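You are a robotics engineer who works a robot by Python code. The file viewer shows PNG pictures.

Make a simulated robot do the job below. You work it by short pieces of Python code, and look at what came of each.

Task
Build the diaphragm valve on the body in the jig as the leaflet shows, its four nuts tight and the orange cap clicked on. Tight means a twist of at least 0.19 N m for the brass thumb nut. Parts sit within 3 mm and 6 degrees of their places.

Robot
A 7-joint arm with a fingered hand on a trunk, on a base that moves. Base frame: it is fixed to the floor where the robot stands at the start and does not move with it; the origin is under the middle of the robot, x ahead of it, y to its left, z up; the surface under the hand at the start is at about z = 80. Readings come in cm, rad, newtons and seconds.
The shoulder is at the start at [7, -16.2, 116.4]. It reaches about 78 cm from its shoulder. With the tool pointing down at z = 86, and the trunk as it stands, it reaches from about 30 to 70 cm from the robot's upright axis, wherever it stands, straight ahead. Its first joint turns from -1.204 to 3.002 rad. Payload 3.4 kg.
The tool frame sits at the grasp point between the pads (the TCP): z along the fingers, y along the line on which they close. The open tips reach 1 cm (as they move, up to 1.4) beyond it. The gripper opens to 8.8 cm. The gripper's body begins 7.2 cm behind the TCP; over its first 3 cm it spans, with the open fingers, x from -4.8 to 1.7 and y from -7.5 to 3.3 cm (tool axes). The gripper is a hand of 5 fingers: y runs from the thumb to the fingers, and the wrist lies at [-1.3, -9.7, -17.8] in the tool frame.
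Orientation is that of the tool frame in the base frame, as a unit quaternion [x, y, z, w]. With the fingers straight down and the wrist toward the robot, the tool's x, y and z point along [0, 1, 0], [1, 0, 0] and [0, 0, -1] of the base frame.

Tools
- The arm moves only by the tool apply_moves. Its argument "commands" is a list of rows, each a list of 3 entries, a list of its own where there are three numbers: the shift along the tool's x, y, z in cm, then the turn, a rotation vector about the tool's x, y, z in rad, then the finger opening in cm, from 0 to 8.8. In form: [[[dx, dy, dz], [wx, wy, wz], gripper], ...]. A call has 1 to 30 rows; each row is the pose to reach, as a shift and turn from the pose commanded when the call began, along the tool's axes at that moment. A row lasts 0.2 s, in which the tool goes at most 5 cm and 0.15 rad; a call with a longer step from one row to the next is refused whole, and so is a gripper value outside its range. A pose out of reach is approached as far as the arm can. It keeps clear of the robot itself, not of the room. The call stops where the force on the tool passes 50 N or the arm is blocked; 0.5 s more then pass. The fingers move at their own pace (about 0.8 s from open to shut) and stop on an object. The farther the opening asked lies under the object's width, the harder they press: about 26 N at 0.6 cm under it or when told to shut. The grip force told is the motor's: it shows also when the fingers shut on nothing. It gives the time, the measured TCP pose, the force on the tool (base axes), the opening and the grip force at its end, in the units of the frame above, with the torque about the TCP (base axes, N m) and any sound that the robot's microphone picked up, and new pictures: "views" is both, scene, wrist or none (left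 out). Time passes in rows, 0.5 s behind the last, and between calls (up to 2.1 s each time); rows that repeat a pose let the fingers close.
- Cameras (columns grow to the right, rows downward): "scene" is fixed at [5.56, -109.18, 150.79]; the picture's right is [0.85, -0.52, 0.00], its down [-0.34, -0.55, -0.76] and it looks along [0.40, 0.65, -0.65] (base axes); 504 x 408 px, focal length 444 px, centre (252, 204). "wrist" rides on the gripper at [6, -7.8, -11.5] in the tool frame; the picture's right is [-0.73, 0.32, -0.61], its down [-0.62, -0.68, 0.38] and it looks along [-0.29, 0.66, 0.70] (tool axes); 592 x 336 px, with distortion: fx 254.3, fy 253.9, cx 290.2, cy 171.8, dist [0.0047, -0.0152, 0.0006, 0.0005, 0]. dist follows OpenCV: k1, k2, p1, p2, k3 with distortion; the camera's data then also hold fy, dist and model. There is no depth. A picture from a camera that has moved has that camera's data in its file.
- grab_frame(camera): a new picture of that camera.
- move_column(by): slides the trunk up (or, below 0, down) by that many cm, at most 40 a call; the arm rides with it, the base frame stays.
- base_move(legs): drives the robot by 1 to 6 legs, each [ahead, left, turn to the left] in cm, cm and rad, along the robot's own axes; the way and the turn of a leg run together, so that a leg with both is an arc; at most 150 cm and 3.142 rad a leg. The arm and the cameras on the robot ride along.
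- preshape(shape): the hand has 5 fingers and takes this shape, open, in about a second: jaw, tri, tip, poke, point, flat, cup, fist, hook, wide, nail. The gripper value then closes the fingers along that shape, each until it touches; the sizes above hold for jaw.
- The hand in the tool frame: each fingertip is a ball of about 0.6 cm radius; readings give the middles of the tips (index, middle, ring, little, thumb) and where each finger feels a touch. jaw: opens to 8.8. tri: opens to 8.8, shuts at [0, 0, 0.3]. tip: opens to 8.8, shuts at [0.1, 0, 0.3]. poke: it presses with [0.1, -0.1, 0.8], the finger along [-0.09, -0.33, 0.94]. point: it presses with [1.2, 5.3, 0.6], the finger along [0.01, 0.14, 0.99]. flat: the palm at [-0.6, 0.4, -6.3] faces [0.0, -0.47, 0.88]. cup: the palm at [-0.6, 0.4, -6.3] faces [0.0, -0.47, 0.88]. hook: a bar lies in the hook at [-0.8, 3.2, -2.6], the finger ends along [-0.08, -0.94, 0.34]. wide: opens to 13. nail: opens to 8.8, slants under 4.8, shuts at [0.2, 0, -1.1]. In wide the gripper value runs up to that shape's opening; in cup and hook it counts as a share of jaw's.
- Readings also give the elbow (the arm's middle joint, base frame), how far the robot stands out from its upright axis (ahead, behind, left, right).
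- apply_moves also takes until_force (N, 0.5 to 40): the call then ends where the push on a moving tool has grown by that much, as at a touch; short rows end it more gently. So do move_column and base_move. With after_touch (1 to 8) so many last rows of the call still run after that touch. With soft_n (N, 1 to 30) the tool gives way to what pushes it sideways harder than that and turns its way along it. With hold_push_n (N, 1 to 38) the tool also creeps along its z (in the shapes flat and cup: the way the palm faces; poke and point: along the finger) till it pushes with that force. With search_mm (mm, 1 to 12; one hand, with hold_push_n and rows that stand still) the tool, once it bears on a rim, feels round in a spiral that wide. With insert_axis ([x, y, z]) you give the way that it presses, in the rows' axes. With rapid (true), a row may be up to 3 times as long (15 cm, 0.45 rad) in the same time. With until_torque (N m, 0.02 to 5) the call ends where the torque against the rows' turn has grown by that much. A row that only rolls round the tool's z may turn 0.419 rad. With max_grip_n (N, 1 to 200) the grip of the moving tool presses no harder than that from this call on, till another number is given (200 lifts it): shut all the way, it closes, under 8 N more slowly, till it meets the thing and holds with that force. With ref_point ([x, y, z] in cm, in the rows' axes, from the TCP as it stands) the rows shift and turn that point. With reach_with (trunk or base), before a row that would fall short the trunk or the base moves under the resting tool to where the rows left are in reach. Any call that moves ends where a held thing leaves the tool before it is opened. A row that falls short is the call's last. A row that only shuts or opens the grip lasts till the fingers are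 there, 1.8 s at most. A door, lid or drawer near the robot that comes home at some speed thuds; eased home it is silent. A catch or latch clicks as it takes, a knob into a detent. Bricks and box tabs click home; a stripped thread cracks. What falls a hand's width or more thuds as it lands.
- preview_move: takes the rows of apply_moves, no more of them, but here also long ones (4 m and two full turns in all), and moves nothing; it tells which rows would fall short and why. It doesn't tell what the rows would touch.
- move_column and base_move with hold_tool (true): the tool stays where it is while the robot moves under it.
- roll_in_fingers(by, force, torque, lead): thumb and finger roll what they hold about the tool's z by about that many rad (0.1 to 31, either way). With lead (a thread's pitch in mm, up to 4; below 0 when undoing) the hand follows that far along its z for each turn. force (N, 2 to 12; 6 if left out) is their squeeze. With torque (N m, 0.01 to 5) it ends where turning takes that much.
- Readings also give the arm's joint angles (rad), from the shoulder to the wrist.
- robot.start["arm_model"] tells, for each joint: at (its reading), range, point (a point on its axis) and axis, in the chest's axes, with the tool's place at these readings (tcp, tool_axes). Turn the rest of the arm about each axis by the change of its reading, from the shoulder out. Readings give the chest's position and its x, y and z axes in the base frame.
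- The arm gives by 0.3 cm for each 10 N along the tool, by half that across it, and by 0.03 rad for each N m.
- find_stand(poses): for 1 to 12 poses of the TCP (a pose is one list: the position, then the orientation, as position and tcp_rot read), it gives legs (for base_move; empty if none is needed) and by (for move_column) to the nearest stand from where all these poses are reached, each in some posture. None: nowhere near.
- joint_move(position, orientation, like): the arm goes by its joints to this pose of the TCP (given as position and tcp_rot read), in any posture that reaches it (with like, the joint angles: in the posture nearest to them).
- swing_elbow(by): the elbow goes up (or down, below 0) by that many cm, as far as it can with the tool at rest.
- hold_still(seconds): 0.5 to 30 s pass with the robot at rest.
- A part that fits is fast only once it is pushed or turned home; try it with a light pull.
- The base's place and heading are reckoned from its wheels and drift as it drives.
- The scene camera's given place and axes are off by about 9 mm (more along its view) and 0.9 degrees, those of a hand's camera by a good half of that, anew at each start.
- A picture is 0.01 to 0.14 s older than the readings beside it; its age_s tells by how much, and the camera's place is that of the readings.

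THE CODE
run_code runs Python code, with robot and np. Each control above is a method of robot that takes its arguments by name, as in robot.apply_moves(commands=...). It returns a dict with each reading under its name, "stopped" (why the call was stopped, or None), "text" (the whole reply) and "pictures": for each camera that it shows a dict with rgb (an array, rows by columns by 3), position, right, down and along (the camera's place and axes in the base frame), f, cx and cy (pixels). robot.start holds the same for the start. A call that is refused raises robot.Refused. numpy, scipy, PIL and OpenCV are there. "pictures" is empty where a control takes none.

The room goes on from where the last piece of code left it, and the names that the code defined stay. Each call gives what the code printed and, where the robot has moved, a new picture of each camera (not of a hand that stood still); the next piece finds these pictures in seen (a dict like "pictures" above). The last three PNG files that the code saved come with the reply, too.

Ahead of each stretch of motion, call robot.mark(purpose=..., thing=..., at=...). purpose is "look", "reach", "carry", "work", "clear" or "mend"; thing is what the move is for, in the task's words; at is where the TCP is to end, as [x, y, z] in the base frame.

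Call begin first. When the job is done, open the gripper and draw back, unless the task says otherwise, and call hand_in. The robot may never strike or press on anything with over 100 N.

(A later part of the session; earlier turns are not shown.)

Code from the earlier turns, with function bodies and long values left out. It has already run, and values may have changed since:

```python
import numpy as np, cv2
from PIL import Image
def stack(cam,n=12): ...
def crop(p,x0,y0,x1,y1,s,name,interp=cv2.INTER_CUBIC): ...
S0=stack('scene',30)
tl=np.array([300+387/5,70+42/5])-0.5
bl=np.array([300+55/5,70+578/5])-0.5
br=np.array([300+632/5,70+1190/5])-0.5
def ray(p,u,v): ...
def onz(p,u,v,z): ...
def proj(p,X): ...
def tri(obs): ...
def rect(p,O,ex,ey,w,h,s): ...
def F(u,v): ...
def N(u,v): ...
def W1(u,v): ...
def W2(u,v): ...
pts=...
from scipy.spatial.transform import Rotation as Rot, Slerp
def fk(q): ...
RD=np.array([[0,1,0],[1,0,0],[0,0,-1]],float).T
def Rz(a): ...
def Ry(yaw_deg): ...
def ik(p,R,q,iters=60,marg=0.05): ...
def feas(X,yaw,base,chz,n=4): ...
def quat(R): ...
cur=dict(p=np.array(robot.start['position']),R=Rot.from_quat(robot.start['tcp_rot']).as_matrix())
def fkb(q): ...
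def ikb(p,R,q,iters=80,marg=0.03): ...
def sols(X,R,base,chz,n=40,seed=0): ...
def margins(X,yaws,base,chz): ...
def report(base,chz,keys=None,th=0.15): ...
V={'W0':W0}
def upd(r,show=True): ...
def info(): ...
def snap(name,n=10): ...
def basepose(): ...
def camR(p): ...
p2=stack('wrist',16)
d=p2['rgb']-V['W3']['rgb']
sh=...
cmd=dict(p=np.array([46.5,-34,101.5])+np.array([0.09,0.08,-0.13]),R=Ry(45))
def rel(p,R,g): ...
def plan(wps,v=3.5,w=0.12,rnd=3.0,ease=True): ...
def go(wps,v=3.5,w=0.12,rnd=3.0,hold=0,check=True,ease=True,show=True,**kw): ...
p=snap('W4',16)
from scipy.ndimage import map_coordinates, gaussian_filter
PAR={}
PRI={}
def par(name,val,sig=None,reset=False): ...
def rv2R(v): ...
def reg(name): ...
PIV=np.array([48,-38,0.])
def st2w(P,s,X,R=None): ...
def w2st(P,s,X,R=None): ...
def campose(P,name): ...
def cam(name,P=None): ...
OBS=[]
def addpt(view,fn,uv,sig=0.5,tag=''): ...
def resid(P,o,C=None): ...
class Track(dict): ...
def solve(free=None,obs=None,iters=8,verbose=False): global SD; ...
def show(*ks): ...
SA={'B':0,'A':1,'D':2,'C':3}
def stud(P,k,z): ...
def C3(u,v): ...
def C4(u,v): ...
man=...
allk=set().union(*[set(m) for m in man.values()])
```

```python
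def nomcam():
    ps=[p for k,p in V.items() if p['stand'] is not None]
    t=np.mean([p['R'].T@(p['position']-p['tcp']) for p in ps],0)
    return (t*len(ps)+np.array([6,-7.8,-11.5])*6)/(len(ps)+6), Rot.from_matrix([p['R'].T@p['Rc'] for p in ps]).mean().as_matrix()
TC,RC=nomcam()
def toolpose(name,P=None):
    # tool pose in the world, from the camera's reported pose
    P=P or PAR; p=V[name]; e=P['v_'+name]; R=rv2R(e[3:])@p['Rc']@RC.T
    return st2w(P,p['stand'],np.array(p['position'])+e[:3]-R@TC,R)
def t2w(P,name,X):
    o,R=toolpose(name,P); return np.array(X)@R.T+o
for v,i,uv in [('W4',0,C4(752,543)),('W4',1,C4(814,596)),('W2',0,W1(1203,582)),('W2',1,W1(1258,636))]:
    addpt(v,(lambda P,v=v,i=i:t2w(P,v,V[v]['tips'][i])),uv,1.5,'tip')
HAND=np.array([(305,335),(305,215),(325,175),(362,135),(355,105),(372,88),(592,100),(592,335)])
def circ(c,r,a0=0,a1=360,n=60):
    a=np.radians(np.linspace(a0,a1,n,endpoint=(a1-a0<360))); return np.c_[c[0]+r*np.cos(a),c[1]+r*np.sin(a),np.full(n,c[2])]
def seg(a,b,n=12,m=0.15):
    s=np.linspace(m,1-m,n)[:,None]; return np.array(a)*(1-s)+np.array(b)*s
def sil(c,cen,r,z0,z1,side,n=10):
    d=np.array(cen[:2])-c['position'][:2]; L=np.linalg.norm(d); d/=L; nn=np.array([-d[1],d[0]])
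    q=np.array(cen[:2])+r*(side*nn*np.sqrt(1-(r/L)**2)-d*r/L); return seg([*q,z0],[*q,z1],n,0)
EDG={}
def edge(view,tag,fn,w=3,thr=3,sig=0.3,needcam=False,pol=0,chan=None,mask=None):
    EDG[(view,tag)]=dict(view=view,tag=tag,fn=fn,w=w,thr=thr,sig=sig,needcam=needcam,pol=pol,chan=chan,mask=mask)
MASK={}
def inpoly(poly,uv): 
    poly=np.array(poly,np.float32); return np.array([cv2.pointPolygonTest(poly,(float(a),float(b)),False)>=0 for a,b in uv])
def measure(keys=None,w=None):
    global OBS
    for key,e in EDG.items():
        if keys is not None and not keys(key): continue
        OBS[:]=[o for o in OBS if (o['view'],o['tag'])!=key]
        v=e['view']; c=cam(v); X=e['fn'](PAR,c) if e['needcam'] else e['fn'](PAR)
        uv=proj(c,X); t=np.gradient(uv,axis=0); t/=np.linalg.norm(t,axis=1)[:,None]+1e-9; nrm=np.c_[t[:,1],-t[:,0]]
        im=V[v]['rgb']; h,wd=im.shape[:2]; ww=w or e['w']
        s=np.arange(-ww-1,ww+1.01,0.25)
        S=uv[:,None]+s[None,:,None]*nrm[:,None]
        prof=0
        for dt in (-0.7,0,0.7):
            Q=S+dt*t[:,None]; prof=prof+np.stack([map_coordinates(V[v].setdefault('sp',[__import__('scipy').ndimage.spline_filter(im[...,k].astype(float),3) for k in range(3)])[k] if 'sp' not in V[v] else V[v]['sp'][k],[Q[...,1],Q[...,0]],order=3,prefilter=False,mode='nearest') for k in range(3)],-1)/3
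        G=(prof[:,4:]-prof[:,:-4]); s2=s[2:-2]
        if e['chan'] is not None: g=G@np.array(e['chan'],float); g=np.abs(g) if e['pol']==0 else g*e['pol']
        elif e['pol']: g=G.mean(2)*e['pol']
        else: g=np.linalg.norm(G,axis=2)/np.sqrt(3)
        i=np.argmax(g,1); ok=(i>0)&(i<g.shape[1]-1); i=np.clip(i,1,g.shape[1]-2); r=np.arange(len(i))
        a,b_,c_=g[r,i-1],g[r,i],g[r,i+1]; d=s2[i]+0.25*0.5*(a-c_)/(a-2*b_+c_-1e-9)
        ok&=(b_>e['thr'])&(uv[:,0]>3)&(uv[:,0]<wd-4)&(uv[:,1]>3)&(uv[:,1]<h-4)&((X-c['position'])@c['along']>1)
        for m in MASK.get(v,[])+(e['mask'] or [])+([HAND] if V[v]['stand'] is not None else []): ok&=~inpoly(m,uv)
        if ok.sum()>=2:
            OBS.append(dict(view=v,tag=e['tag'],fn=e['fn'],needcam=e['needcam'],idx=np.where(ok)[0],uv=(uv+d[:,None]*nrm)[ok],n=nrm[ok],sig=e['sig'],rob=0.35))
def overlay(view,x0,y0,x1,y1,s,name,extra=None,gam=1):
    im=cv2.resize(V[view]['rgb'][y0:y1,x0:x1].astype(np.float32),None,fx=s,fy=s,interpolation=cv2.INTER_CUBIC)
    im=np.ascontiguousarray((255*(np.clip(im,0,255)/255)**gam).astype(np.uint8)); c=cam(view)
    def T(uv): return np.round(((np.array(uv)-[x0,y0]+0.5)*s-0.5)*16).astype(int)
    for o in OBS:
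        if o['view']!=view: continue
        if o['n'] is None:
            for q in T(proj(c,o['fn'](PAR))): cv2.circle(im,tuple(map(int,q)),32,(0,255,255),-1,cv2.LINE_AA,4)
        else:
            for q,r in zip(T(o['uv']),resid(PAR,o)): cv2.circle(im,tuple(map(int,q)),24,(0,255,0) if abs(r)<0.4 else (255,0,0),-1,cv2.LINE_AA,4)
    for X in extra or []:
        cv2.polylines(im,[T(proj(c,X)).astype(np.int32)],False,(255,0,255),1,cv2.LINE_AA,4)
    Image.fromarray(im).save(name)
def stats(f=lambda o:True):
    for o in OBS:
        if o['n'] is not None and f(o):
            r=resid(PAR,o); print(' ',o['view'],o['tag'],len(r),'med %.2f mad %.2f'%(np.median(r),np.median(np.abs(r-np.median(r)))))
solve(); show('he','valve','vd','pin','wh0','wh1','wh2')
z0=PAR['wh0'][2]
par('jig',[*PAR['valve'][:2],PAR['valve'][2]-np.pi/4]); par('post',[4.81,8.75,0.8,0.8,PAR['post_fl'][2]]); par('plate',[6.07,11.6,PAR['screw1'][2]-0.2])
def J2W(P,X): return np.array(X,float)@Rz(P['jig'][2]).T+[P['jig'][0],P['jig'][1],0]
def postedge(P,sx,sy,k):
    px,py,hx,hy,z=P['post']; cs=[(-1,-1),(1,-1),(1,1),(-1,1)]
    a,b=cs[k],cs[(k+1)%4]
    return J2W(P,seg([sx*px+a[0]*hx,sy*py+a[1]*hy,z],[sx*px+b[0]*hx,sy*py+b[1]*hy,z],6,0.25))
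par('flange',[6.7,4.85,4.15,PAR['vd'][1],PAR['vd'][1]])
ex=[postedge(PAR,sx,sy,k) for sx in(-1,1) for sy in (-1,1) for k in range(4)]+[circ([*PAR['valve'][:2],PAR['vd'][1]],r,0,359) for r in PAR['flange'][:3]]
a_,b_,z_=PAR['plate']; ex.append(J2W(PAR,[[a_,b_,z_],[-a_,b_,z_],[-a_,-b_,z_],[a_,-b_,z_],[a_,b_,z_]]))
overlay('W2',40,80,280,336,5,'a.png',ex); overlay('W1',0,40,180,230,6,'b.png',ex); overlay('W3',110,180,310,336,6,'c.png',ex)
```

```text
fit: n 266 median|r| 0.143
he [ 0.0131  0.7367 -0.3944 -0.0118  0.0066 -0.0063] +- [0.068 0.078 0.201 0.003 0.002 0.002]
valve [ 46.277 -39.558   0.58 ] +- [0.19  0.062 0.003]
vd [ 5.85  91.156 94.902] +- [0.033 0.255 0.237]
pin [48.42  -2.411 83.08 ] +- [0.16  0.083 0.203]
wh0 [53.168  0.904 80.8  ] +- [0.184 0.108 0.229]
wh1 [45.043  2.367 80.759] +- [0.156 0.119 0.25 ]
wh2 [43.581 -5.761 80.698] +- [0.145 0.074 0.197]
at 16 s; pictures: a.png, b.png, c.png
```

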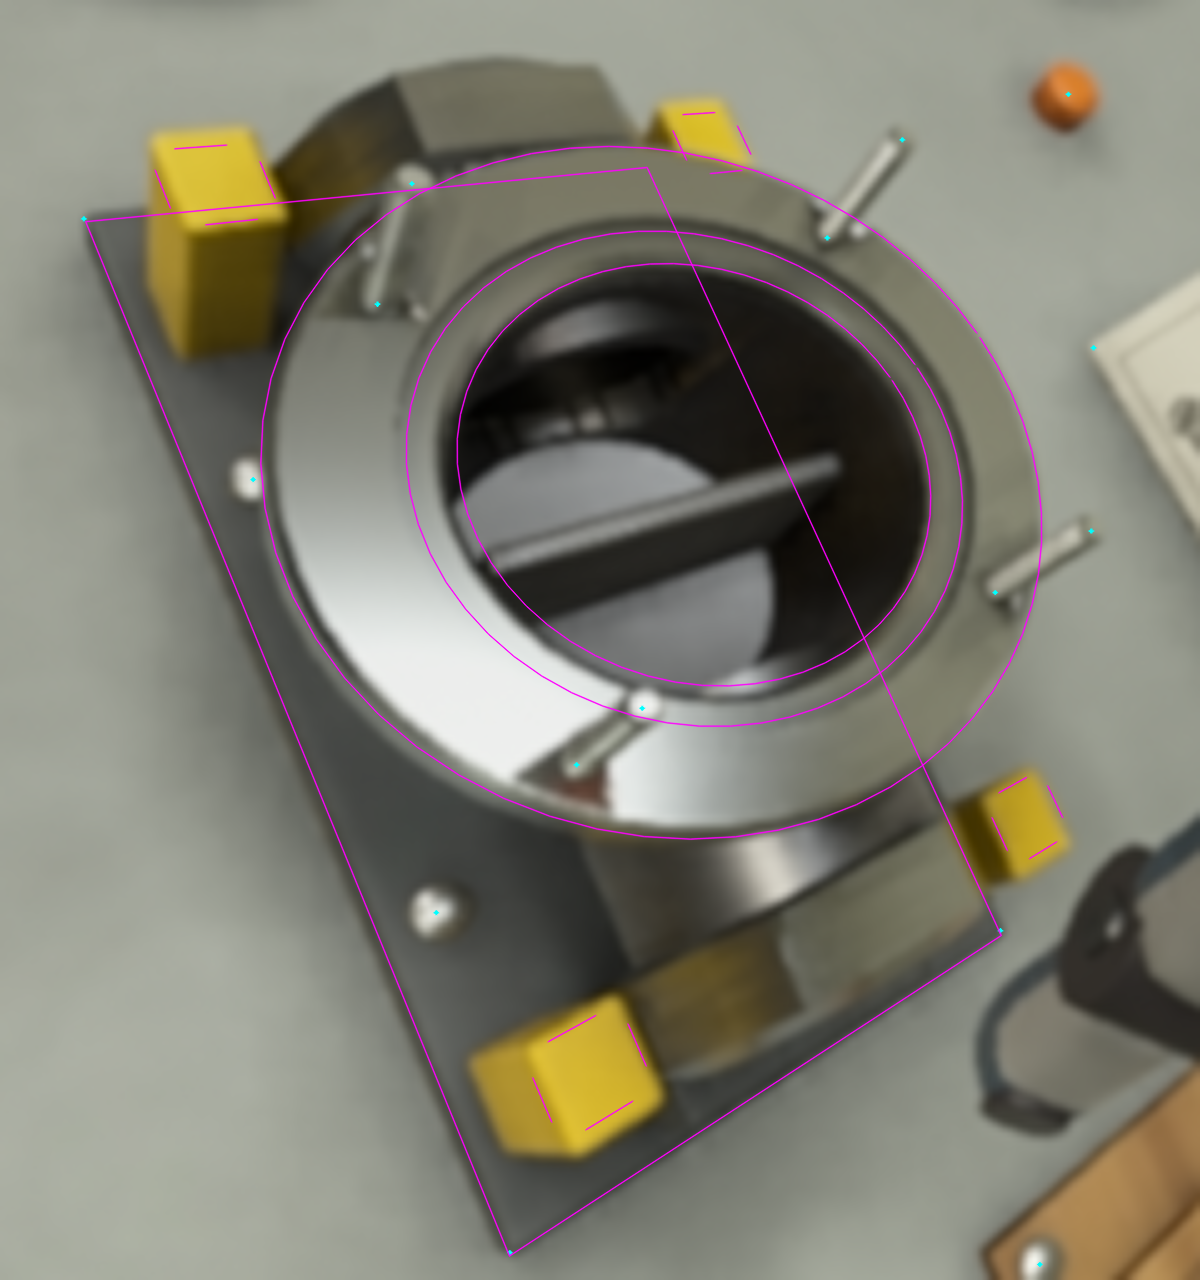

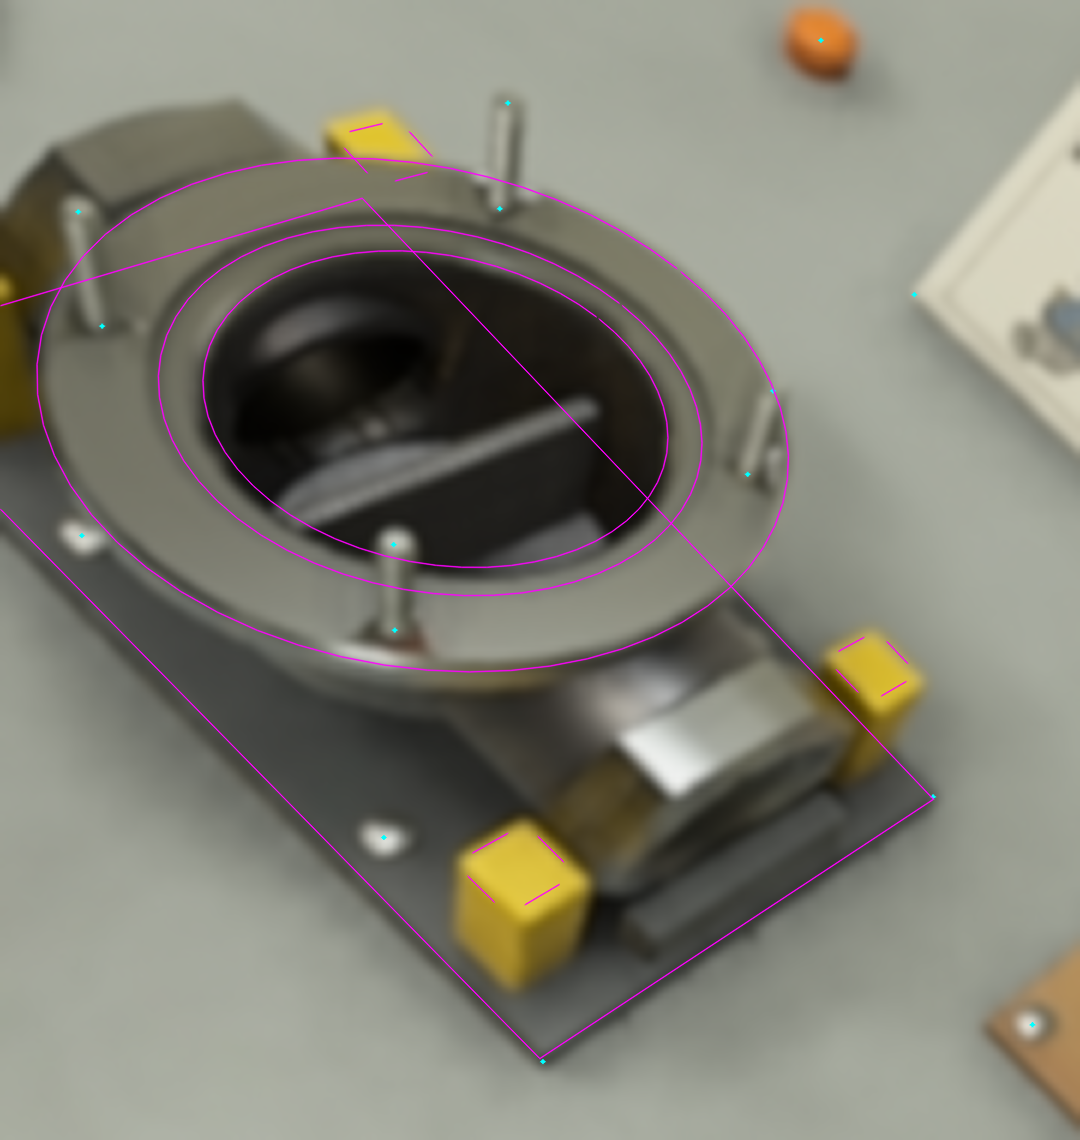

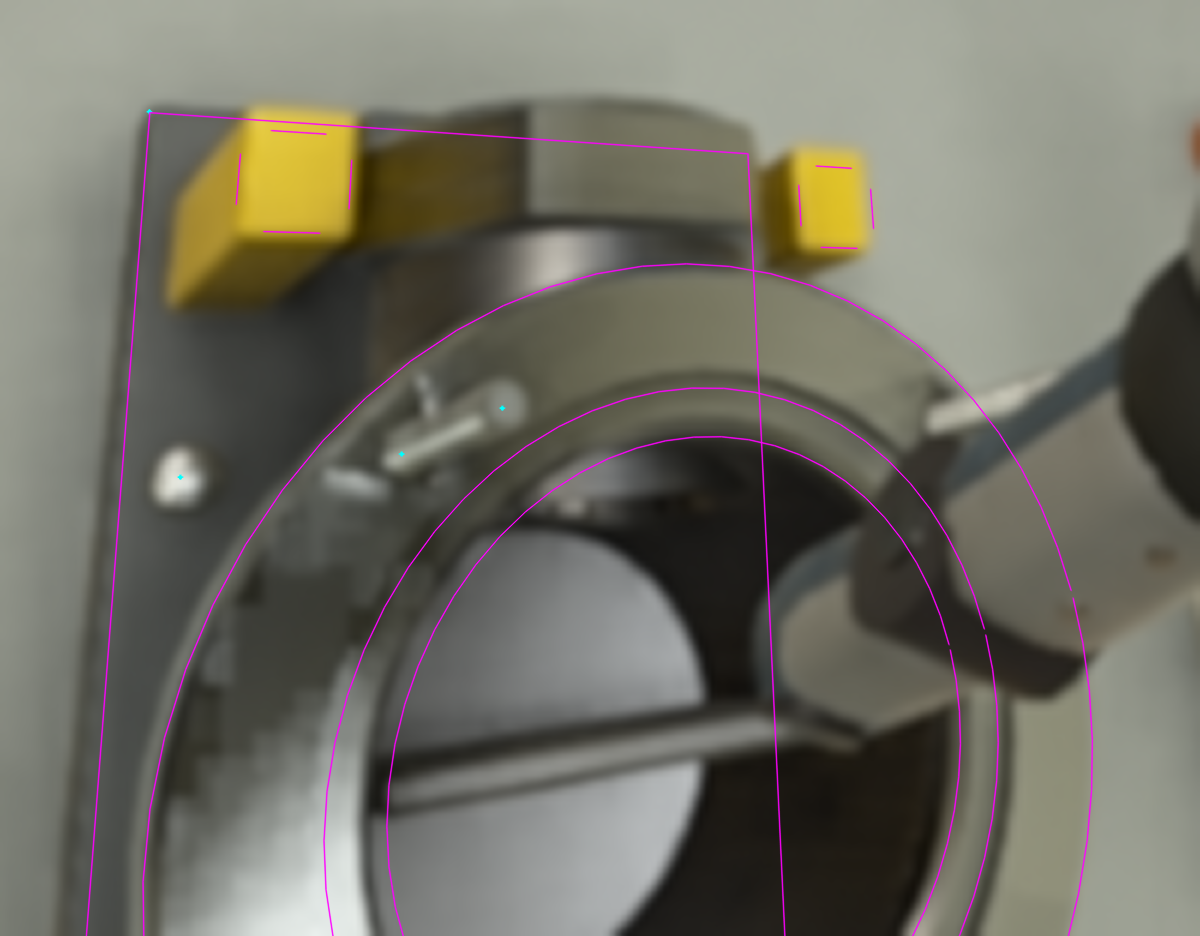

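```python
PAR['post'][1]+=0.15; PAR['post'][3]=1.0
THUMB_OPEN=np.array([(230,300),(236,280),(262,245),(296,216),(330,230),(330,270),(290,302),(250,312)])
FING_OPEN=np.array([(289,145),(300,128),(335,110),(365,95),(365,145),(320,172),(300,168)])
for v in ('W0','W1','W2','W3'): MASK[v]=[THUMB_OPEN,FING_OPEN]
MASK['W4']=[np.array([(254,236),(262,220),(305,215),(310,265),(262,258)]),np.array([(275,170),(295,135),(365,95),(365,150),(310,210),(292,190)])]
def addposts(v,which):
    for sx,sy,ks in which:
        for k in ks: edge(v,'post%d%d%d'%(sx,sy,k),(lambda P,sx=sx,sy=sy,k=k:postedge(P,sx,sy,k)),w=2.5,thr=4)
al=range(4)
addposts('W0',[(-1,1,al),(-1,-1,al),(1,1,al),(1,-1,al)]); addposts('W1',[(-1,-1,al),(1,-1,al),(1,1,[2])]); addposts('W2',[(-1,1,al),(-1,-1,al),(1,-1,al),(1,1,[2])]); addposts('W3',[(-1,1,al),(1,1,al)])
addposts('S0',[(-1,-1,al),(1,-1,al)])
# white diaphragm: x,y,angle ; wd: outer radius, top z, hole radius, pin r, pin top
par('white',[48.38,-2.43,np.radians(35)]); par('wd',[6.7,80.75,0.3,0.48,83.08])
def hole(P,k,i,z):
    a=P[k][2]+i*np.pi/2; return np.array([P[k][0]+P['vd'][0]*np.cos(a),P[k][1]+P['vd'][0]*np.sin(a),z])
for v in ('W0','W3','W4','S0'):
    c=cam(v); a=np.degrees(np.arctan2(*(PAR['white'][:2]-c['position'][:2])[::-1]))
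    edge(v,'white_o',lambda P:circ([*P['white'][:2],P['wd'][1]],P['wd'][0],n=90),w=2.5,thr=5)
for v,hs in (('W4',[0,1,2]),):
    for i in hs: edge(v,'white_h%d'%i,(lambda P,i=i:circ(hole(P,'white',i,P['wd'][1]),P['wd'][2],n=16)),w=2,thr=5)
for k,i in (('wh0',0),('wh1',1),('wh2',2),('white_h',3)):
    for o in OBS:
        if o['tag']=='man_'+k: o['fn']=(lambda P,i=i:hole(P,'white',i,P['wd'][1]-0.03))
for o in OBS:
    if o['tag']=='man_pin': o['fn']=(lambda P:np.array([*P['white'][:2],P['wd'][4]]))
# black diaphragm
par('black',[78.95,-20.8,np.radians(0)]); par('bd',[6.7,80.9])
for v in ('W0','W1','W2','S0'): edge(v,'black_o',lambda P:circ([*P['black'][:2],P['bd'][1]],P['bd'][0],n=60),w=3,thr=8)
# flange, far side against the table
for v,(a0,a1) in {'W0':(-35,20),'W1':(-35,22),'W2':(-45,22)}.items():
    edge(v,'flange_o',(lambda P,a0=a0,a1=a1:circ([*P['valve'][:2],P['flange'][3]],P['flange'][0],a0,a1,20)),w=2,thr=3,pol=0)
edge('W3','flange_o',(lambda P:circ([*P['valve'][:2],P['flange'][3]],P['flange'][0],42,56,8)),w=2,thr=3)
# leaflet edges
par('lTL',[81,-43.5,106]); 
for v,uv in (('S0',tl),('W0',W2(493,54))): addpt(v,'lTL',uv,0.6)
solve()
for v in ('W0','W1','W2','W3','S0'):
    edge(v,'leaf_b',lambda P:seg(P['lBL'],P['lBR'],40,0.02),w=2,thr=5,pol=0); edge(v,'leaf_l',lambda P:seg(P['lBL'],P['lTL'],30,0.02),w=2,thr=5)
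for k in [('W3','leaf_l'),('W3','leaf_b')]: EDG.pop(k)
for it in range(3): measure(); solve()
show('he','sc','st0','valve','vd','jig','post','flange','white','wd','black','bd',*['v_W%d'%i for i in range(5)])
overlay('W2',0,0,400,336,3,'a.png'); overlay('W0',0,0,400,336,3,'b.png'); overlay('W4',100,120,300,320,6,'c.png')
```

```text
fit: n 270 median|r| 0.143
fit: n 1439 median|r| 0.09
fit: n 1441 median|r| 0.088
fit: n 1441 median|r| 0.088
he [ 0.0515  0.6643 -0.432  -0.0165  0.0047 -0.0057] +- [0.053 0.051 0.126 0.001 0.001 0.001]
sc [-0.2803 -0.2729  0.8235  0.     -0.0033 -0.0047] +- [0.142 0.145 0.189 0.001 0.001 0.001]
st0 [-0.0484 -0.2248 -0.0002] +- [0.048 0.067 0.001]
valve [ 46.257 -39.545   0.577] +- [0.099 0.051 0.003]
vd [ 5.866 91.075 94.844] +- [0.009 0.135 0.131]
jig [ 46.234 -39.561  -0.208] +- [0.099 0.051 0.001]
post [ 4.734  8.893  0.793  1.017 87.298] +- [0.009 0.014 0.004 0.004 0.132]
flange [ 6.735  4.85   4.15  91.038 91.156] +- [   0.036 1000.    1000.       0.138 1000.   ]
white [48.37  -2.475  0.603] +- [0.095 0.06  0.002]
wd [ 6.704 80.644  0.347  0.48  83.068] +- [   0.009    0.121    0.003 1000.       0.136]
black [ 78.889 -20.921   0.   ] +- [   0.142    0.081 1000.   ]
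bd [ 6.789 80.537] +- [0.016 0.141]
v_W0 [-0.     -0.0002  0.0413  0.001  -0.001  -0.    ] +- [0.03  0.03  0.024 0.001 0.001 0.001]
v_W1 [-0.0015  0.0037 -0.0186  0.0006  0.0005 -0.0007] +- [0.027 0.028 0.027 0.001 0.001 0.001]
v_W2 [-0.0066  0.0087  0.0089 -0.0009  0.0001  0.0001] +- [0.021 0.022 0.023 0.001 0.001 0.001]
v_W3 [ 0.0188  0.0083  0.0035 -0.0004 -0.0005  0.0007] +- [0.024 0.028 0.024 0.001 0.001 0.001]
v_W4 [-0.0107 -0.021  -0.035  -0.0005  0.     -0.0001] +- [0.029 0.028 0.027 0.001 0.001 0.001]
at 16 s; pictures: a.png, b.png, c.png
```

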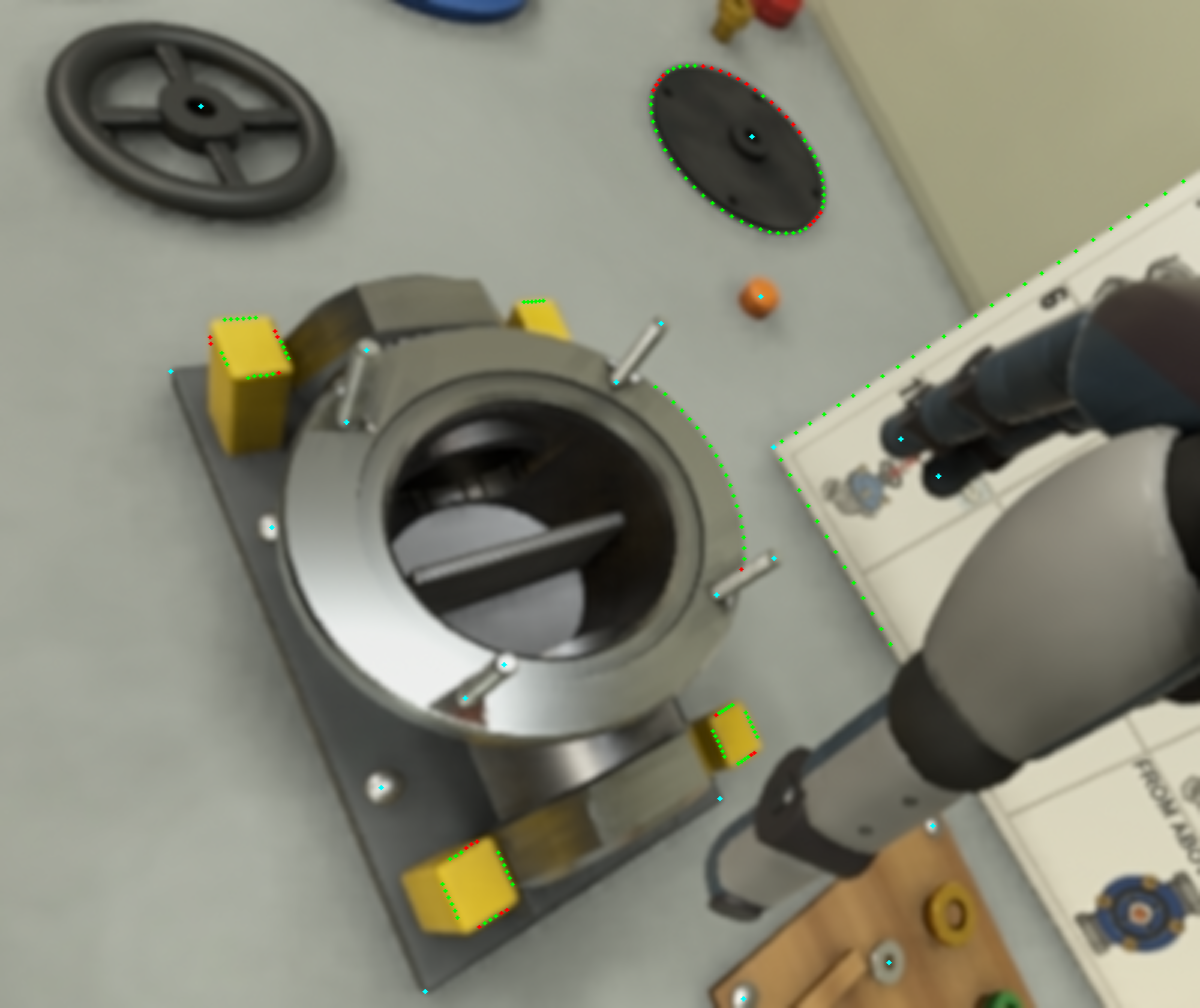

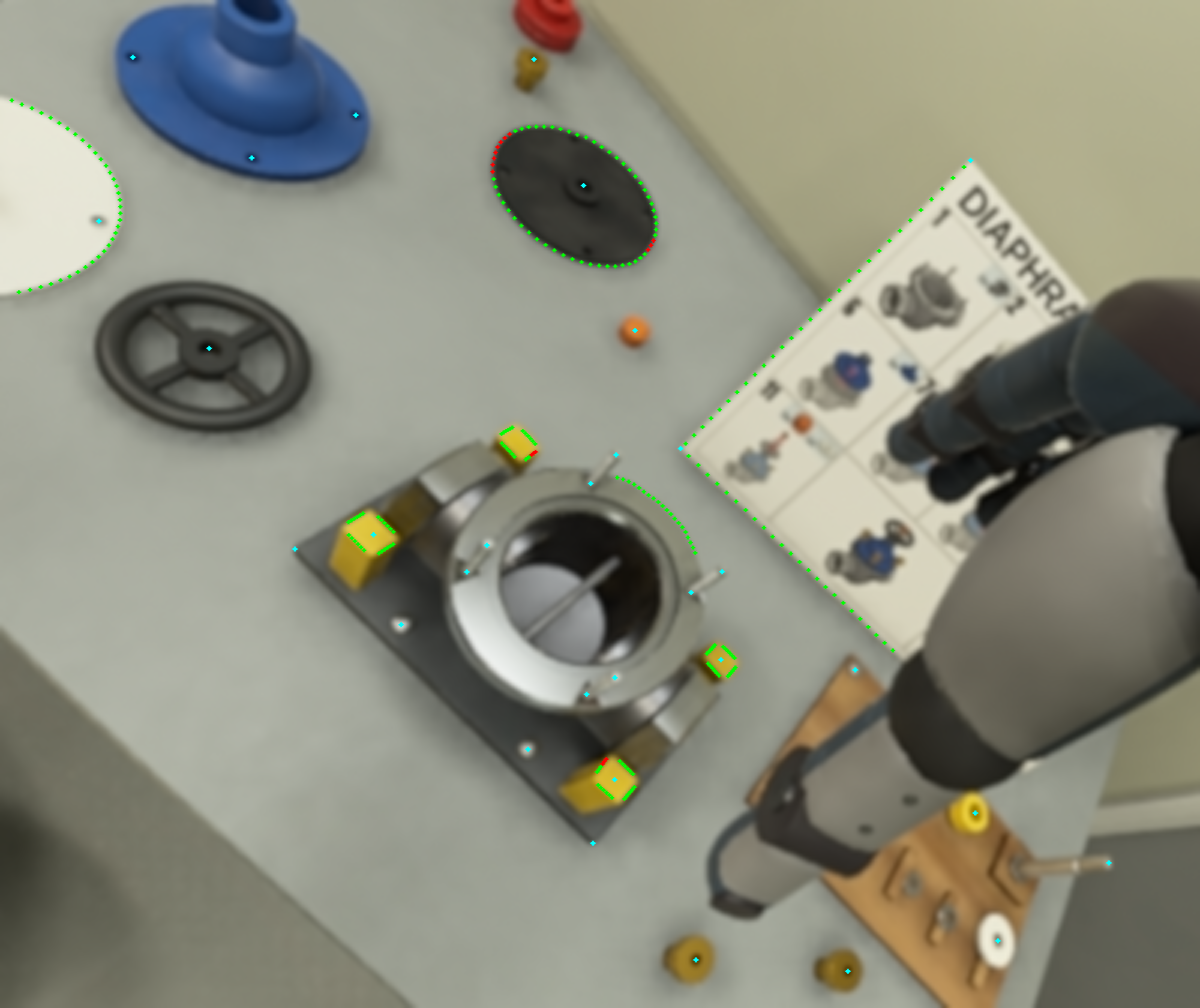

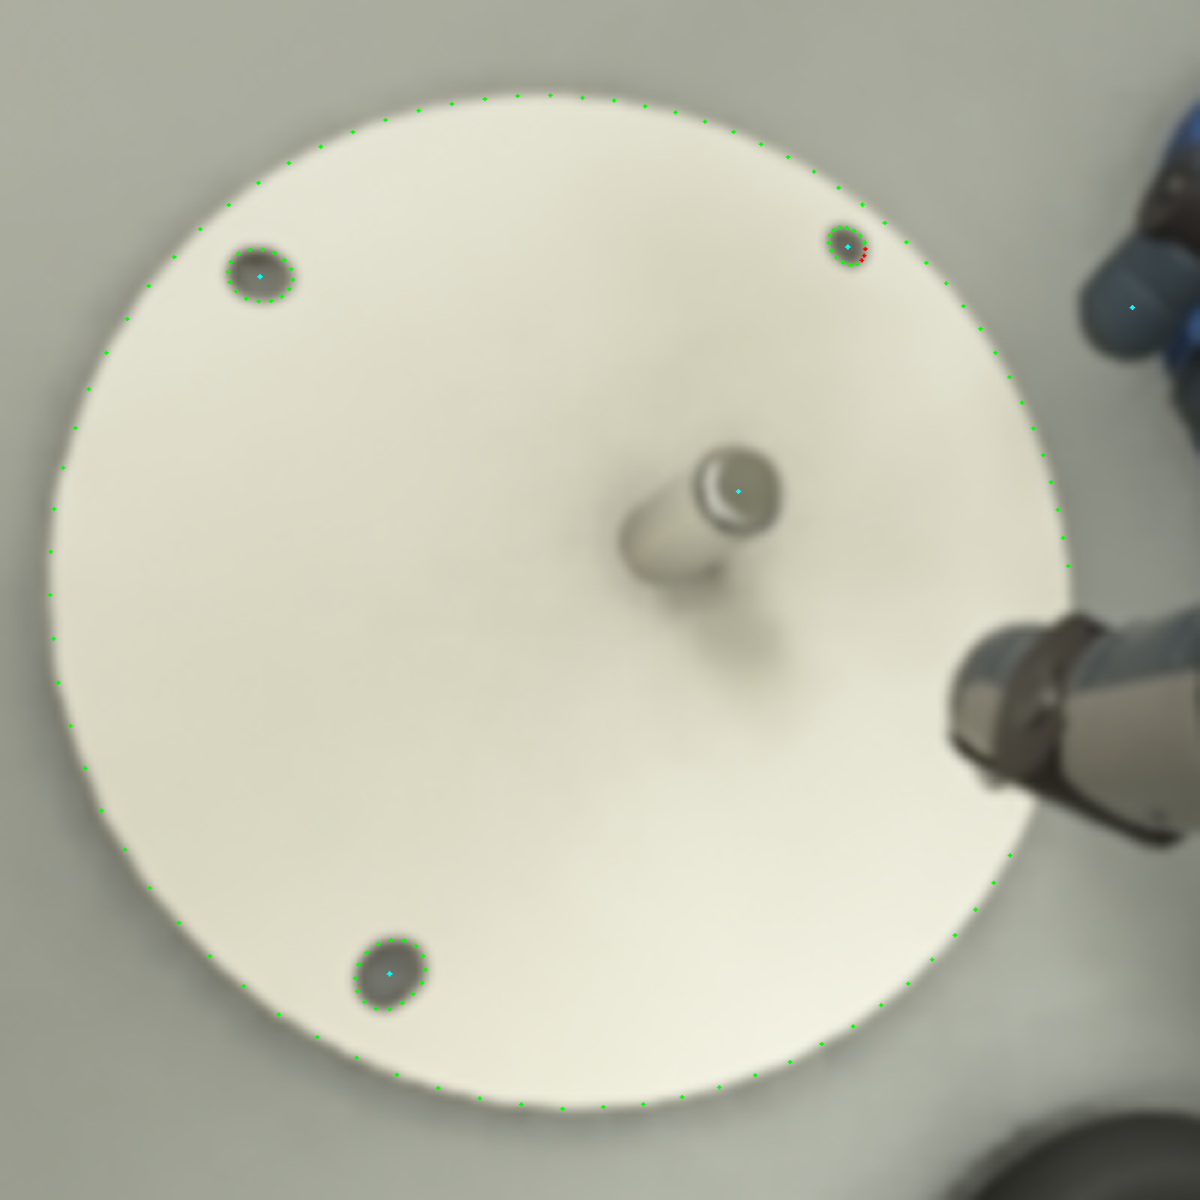

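```python
def dsil(c,cen,r,zt,zb,n=60,a0=0,a1=360):
    X=circ([cen[0],cen[1],zt],r,a0,a1,n); near=((X[:,:2]-np.array(cen[:2]))*(c['position'][:2]-X[:,:2])).sum(1)>0
    X[near,2]=zb; return X
par('table',[80.4]); 
for v in ('W0','W1','W2','S0'): edge(v,'black_o',lambda P,c:dsil(c,P['black'],P['bd'][0],P['bd'][1],P['table'][0]),w=2.5,thr=8,needcam=True)
for v in ('W0','W3','W4','S0'):
    edge(v,'white_o',lambda P,c:dsil(c,P['white'],P['wd'][0],P['wd'][1],P['wd'][1]-0.05,n=90),w=2.5,thr=5,needcam=True)
PAR['bd'][1]=80.75
for it in range(3): measure(); solve()
show('he','sc','st0','valve','vd','jig','post','flange','white','wd','black','bd','table',*['v_W%d'%i for i in range(5)])
for k in ('W2','W3','W4'):
    o,R=toolpose(k); print(k,o.round(2),Rot.from_matrix(R@RD.T).as_euler('ZYX',degrees=True).round(2))
print(TC)
```

```text
fit: n 1440 median|r| 0.075
fit: n 1442 median|r| 0.075
fit: n 1442 median|r| 0.075
he [ 0.033   0.7261 -0.3611 -0.013   0.0061 -0.0061] +- [0.053 0.05  0.125 0.001 0.001 0.001]
sc [-0.2046  0.045   0.9143  0.0031 -0.0031 -0.0083] +- [0.141 0.143 0.188 0.001 0.001 0.001]
st0 [-0.1383 -0.234  -0.0002] +- [0.048 0.067 0.001]
valve [ 46.332 -39.551   0.579] +- [0.098 0.051 0.003]
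vd [ 5.863 91.041 94.795] +- [0.009 0.134 0.13 ]
jig [ 46.34  -39.557  -0.206] +- [0.099 0.051 0.001]
post [ 4.743  8.902  0.794  1.02  87.231] +- [0.009 0.014 0.004 0.004 0.131]
flange [ 6.727  4.85   4.15  91.037 91.156] +- [   0.036 1000.    1000.       0.137 1000.   ]
white [48.432 -2.445  0.605] +- [0.094 0.06  0.002]
wd [ 6.696 80.648  0.346  0.48  83.046] +- [   0.009    0.12     0.003 1000.       0.135]
black [ 78.998 -20.851   0.   ] +- [   0.139    0.079 1000.   ]
bd [ 6.639 80.844] +- [0.017 0.139]
table [80.377] +- [0.139]
v_W0 [-0.0001 -0.0002  0.0358  0.0016 -0.0016 -0.    ] +- [0.03  0.03  0.024 0.001 0.001 0.001]
v_W1 [ 0.001  -0.0026 -0.0253  0.0007  0.0009 -0.0003] +- [0.027 0.028 0.027 0.001 0.001 0.001]
v_W2 [-0.0159  0.0113  0.0026 -0.0012 -0.0006 -0.0001] +- [0.021 0.022 0.023 0.001 0.001 0.001]
v_W3 [ 0.0229 -0.0019 -0.0043 -0.0011 -0.0004  0.0003] +- [0.024 0.028 0.024 0.001 0.001 0.001]
v_W4 [-0.0079 -0.0068 -0.0086 -0.0004  0.0003 -0.    ] +- [0.029 0.028 0.027 0.001 0.001 0.001]
W2 [ 44.95 -46.05 101.98] [19.99 -0.08  0.1 ]
W3 [ 46.58 -33.92 101.38] [44.77  0.13 -0.26]
W4 [49.18 -4.57 88.49] [32.95 -0.01  0.01]
[  5.98880311  -7.80424706 -11.47537748]
at 16 s; pictures: none, as the robot has not moved
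```

```python
def here():
    p=robot.grab_frame(camera='wrist')['pictures']['wrist']; R=camR(p)@RC.T; return np.array(p['position'])-R@TC,R
def ypr(R): return Rot.from_matrix(R@RD.T).as_euler('ZYX',degrees=True).round(2)
def sync(show=True):
    p,R=here()
    if show: print('sync: actual',p.round(2),ypr(R),'minus cmd',(p-cmd['p']).round(2),np.degrees(Rot.from_matrix(R@cmd['R'].T).as_rotvec()).round(2))
    cmd['p'],cmd['R']=p,R
def grip(g,**kw):
    r=upd(robot.apply_moves(commands=[[[0,0,0],[0,0,0],float(g)]],**kw)); cur['g']=g; return r
sync()
X=np.array([48.43,-2.445,82.3])
robot.mark(purpose='reach',thing='white diaphragm',at=X.tolist())
r=go([(X+[0,0,2.5],Ry(33),3.0),(X,Ry(33),2.6)],v=[2.5,1.5],rnd=2)
p=snap('W5',10); crop(p,140,100,380,320,5,'a.png'); sync()
```

```text
sync: actual [49.19 -4.56 88.5 ] [32.95 -0.04  0.02] minus cmd [-0.11 -0.06 -0.  ] [ 0.04 -0.02 -0.05]
t 18.5 p [48.49, -2.48, 82.25] ypr [33.03 -0.05 -0.1 ] F [0.5, 0.1, 0.8] M [0.0, 0.02, -0.01] g 2.43 0.2 stop None
    joints allow a turn about the tool's z of : [1.047, -1.571]
sync: actual [48.43 -2.53 82.27] [33.04 -0.03 -0.11] minus cmd [ 0.   -0.09 -0.03] [-0.08 -0.08  0.04]
at 19 s; pictures: scene, wrist, a.png
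```

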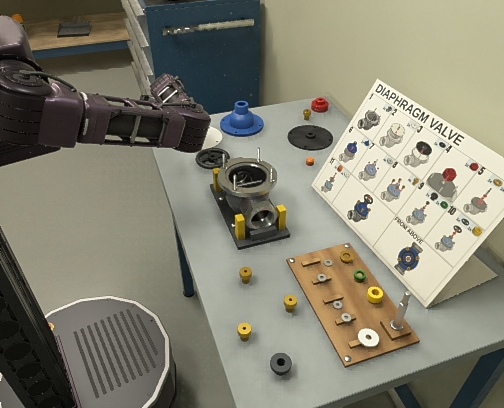

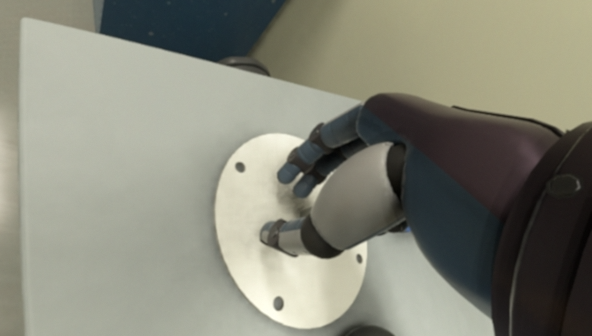

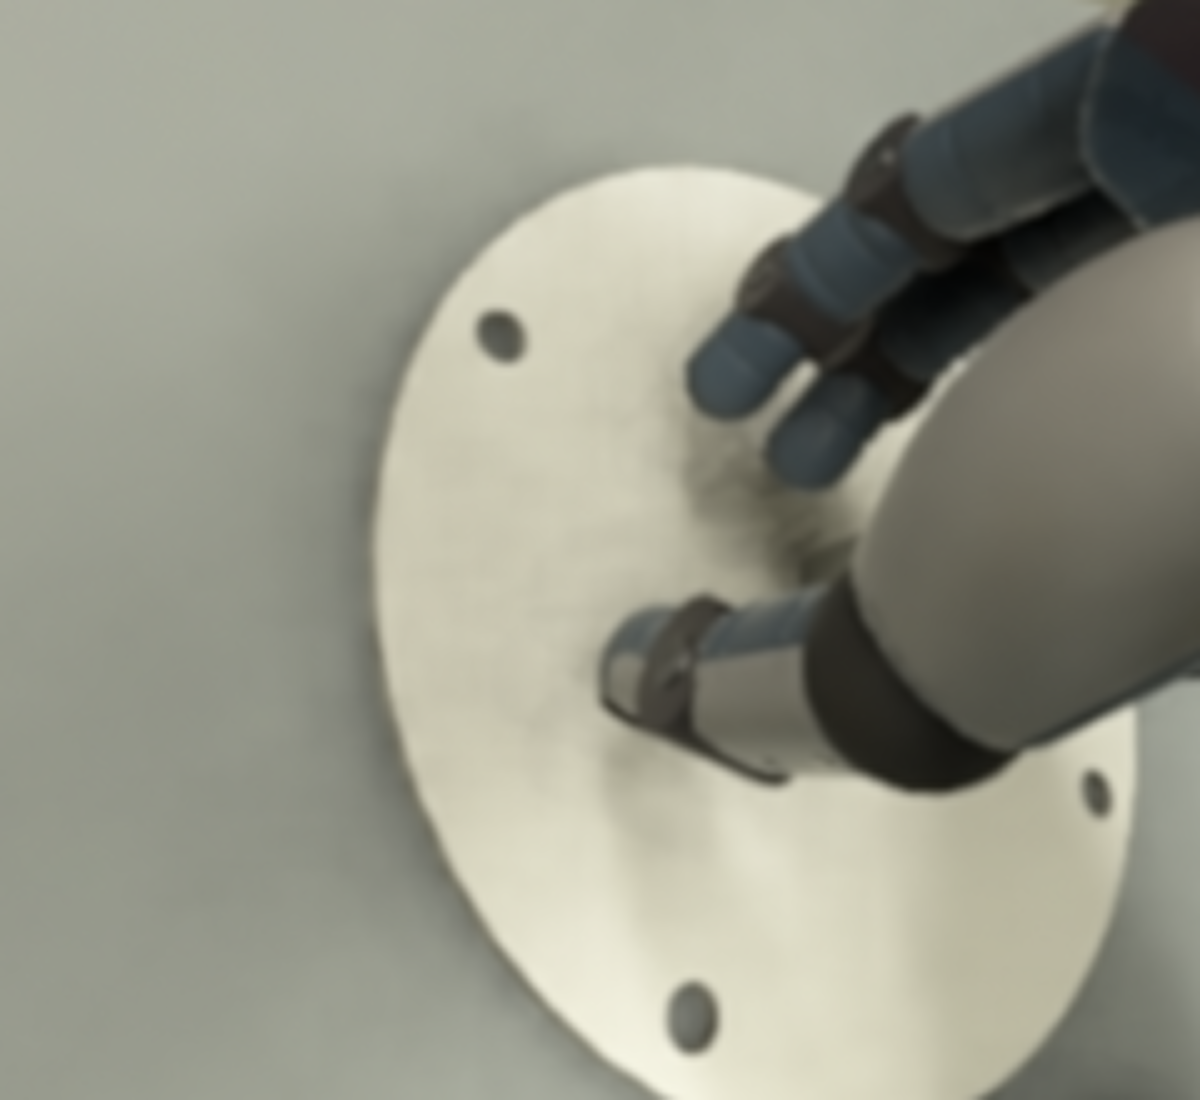

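```python
def handmask(v):
    # polygons over the fingers, from the fingertip readings
    p=V[v]; c=dict(p); c=cam(v); t=proj(c,t2w(PAR,v,p['tips'])); out=[]
    def hull(pts_,r): 
        a=np.linspace(0,2*np.pi,12,endpoint=False); return cv2.convexHull(np.concatenate([np.array(q)+rr*np.c_[np.cos(a),np.sin(a)] for q,rr in zip(pts_,r)]).astype(np.float32))[:,0]
    out.append(hull([t[0],t[1],(t[0]+(362,118))/2+(-6,-9),(362,118),(370,150)],[12,12,14,20,15]))
    out.append(hull([t[4],t[4]+(-8,4),(325,238)],[16,15,28]))
    return out
reg('W5'); MASK['W5']=handmask('W5')
edge('W5','white_o',lambda P,c:dsil(c,P['white'],P['wd'][0],P['wd'][1],P['wd'][1]-0.05,n=90),w=3,thr=5,needcam=True)
for i in (1,2,3): edge('W5','white_h%d'%i,(lambda P,i=i:circ(hole(P,'white',i,P['wd'][1]),P['wd'][2],n=16)),w=2.5,thr=5)
for i,uv in enumerate([(726,380),(806,450)]): addpt('W5',(lambda P,i=i:t2w(P,'W5',V['W5']['tips'][i])),(140+uv[0]/5-.4,100+uv[1]/5-.4),1.5,'tip')
for it in range(3): measure(); solve()
show('he','valve','vd','white','wd','table','v_W5')
overlay('W5',140,100,380,336,5,'a.png',[circ([*PAR['white'][:2],z],0.5,0,359) for z in PAR['wd'][[1,4]]])
r=grip(0,max_grip_n=15); info(); print(r['text'])
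p=snap('W6',10); crop(p,140,100,380,336,5,'b.png')
```

```text
fit: n 1450 median|r| 0.075
fit: n 1450 median|r| 0.075
fit: n 1451 median|r| 0.075
he [ 0.0186  0.7263 -0.3649 -0.013   0.0061 -0.0064] +- [0.043 0.043 0.121 0.001 0.001 0.001]
valve [ 46.313 -39.55    0.58 ] +- [0.095 0.044 0.003]
vd [ 5.859 91.047 94.801] +- [0.008 0.126 0.122]
white [48.404 -2.466  0.605] +- [0.091 0.049 0.002]
wd [ 6.692 80.652  0.346  0.48  83.05 ] +- [   0.008    0.108    0.003 1000.       0.125]
table [80.386] +- [0.13]
v_W5 [ 0.0087  0.0196  0.0038  0.0004 -0.0002  0.0002] +- [0.029 0.025 0.027 0.001 0.001 0.001]
t 19.9 p [48.5, -2.48, 82.26] ypr [33.03 -0.05 -0.1 ] F [-0.2, -0.3, 0.2] M [0.0, 0.01, -0.01] g 0.01 14.7 stop None
    mean force : [0.07, -0.04, -0.01]
    joints allow a turn about the tool's z of : [1.047, -1.571]
    shape tri
    fingertips [[0.76, 0.05, 0.24], [-0.69, 0.13, 0.27], [-2.12, -0.62, -4.63], [-2.98, -0.62, -5.29], [0.03, -0.4, 0.14]]
    joint angles [1.143, 0.019, -1.606, 1.436, 0.604, -1.091, 1.03]
    elbow [35.19, -34.04, 103.91]
    robot x, y, heading [0.26, -19.94, 0.003]
    chest position [0.07, -20.22, 116.59]
time: 19.9
position: [48.5, -2.48, 82.26]
tcp_rot: [0.477, 0.879, 0.0, 0.001]
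wrist_force: [-0.2, -0.3, 0.2]
mean force: [0.07, -0.04, -0.01]
moment: [0.0, 0.01, -0.01]
grip_width: 0.01
grasp_force: 14.7
shape: tri
fingertips: [[0.76, 0.05, 0.24], [-0.69, 0.13, 0.27], [-2.12, -0.62, -4.63], [-2.98, -0.62, -5.29], [0.03, -0.4, 0.14]]
joint angles: [1.143, 0.019, -1.606, 1.436, 0.604, -1.091, 1.03]
elbow: [35.19, -34.04, 103.91]
joints allow a turn about the tool's z of: [1.047, -1.571]
trunk travel left (down, up): [-65.2, 28.8]
robot x, y, heading: [0.26, -19.94, 0.003]
stands out: [53.0, 26.1, 26.1, 26.1]
chest position: [0.07, -20.22, 116.59]
chest axes: [[1.0, 0.0003, -0.0009], [-0.0003, 1.0, 0.0005], [0.0009, -0.0005, 1.0]]
at 20 s; pictures: scene, wrist, a.png, b.png
```

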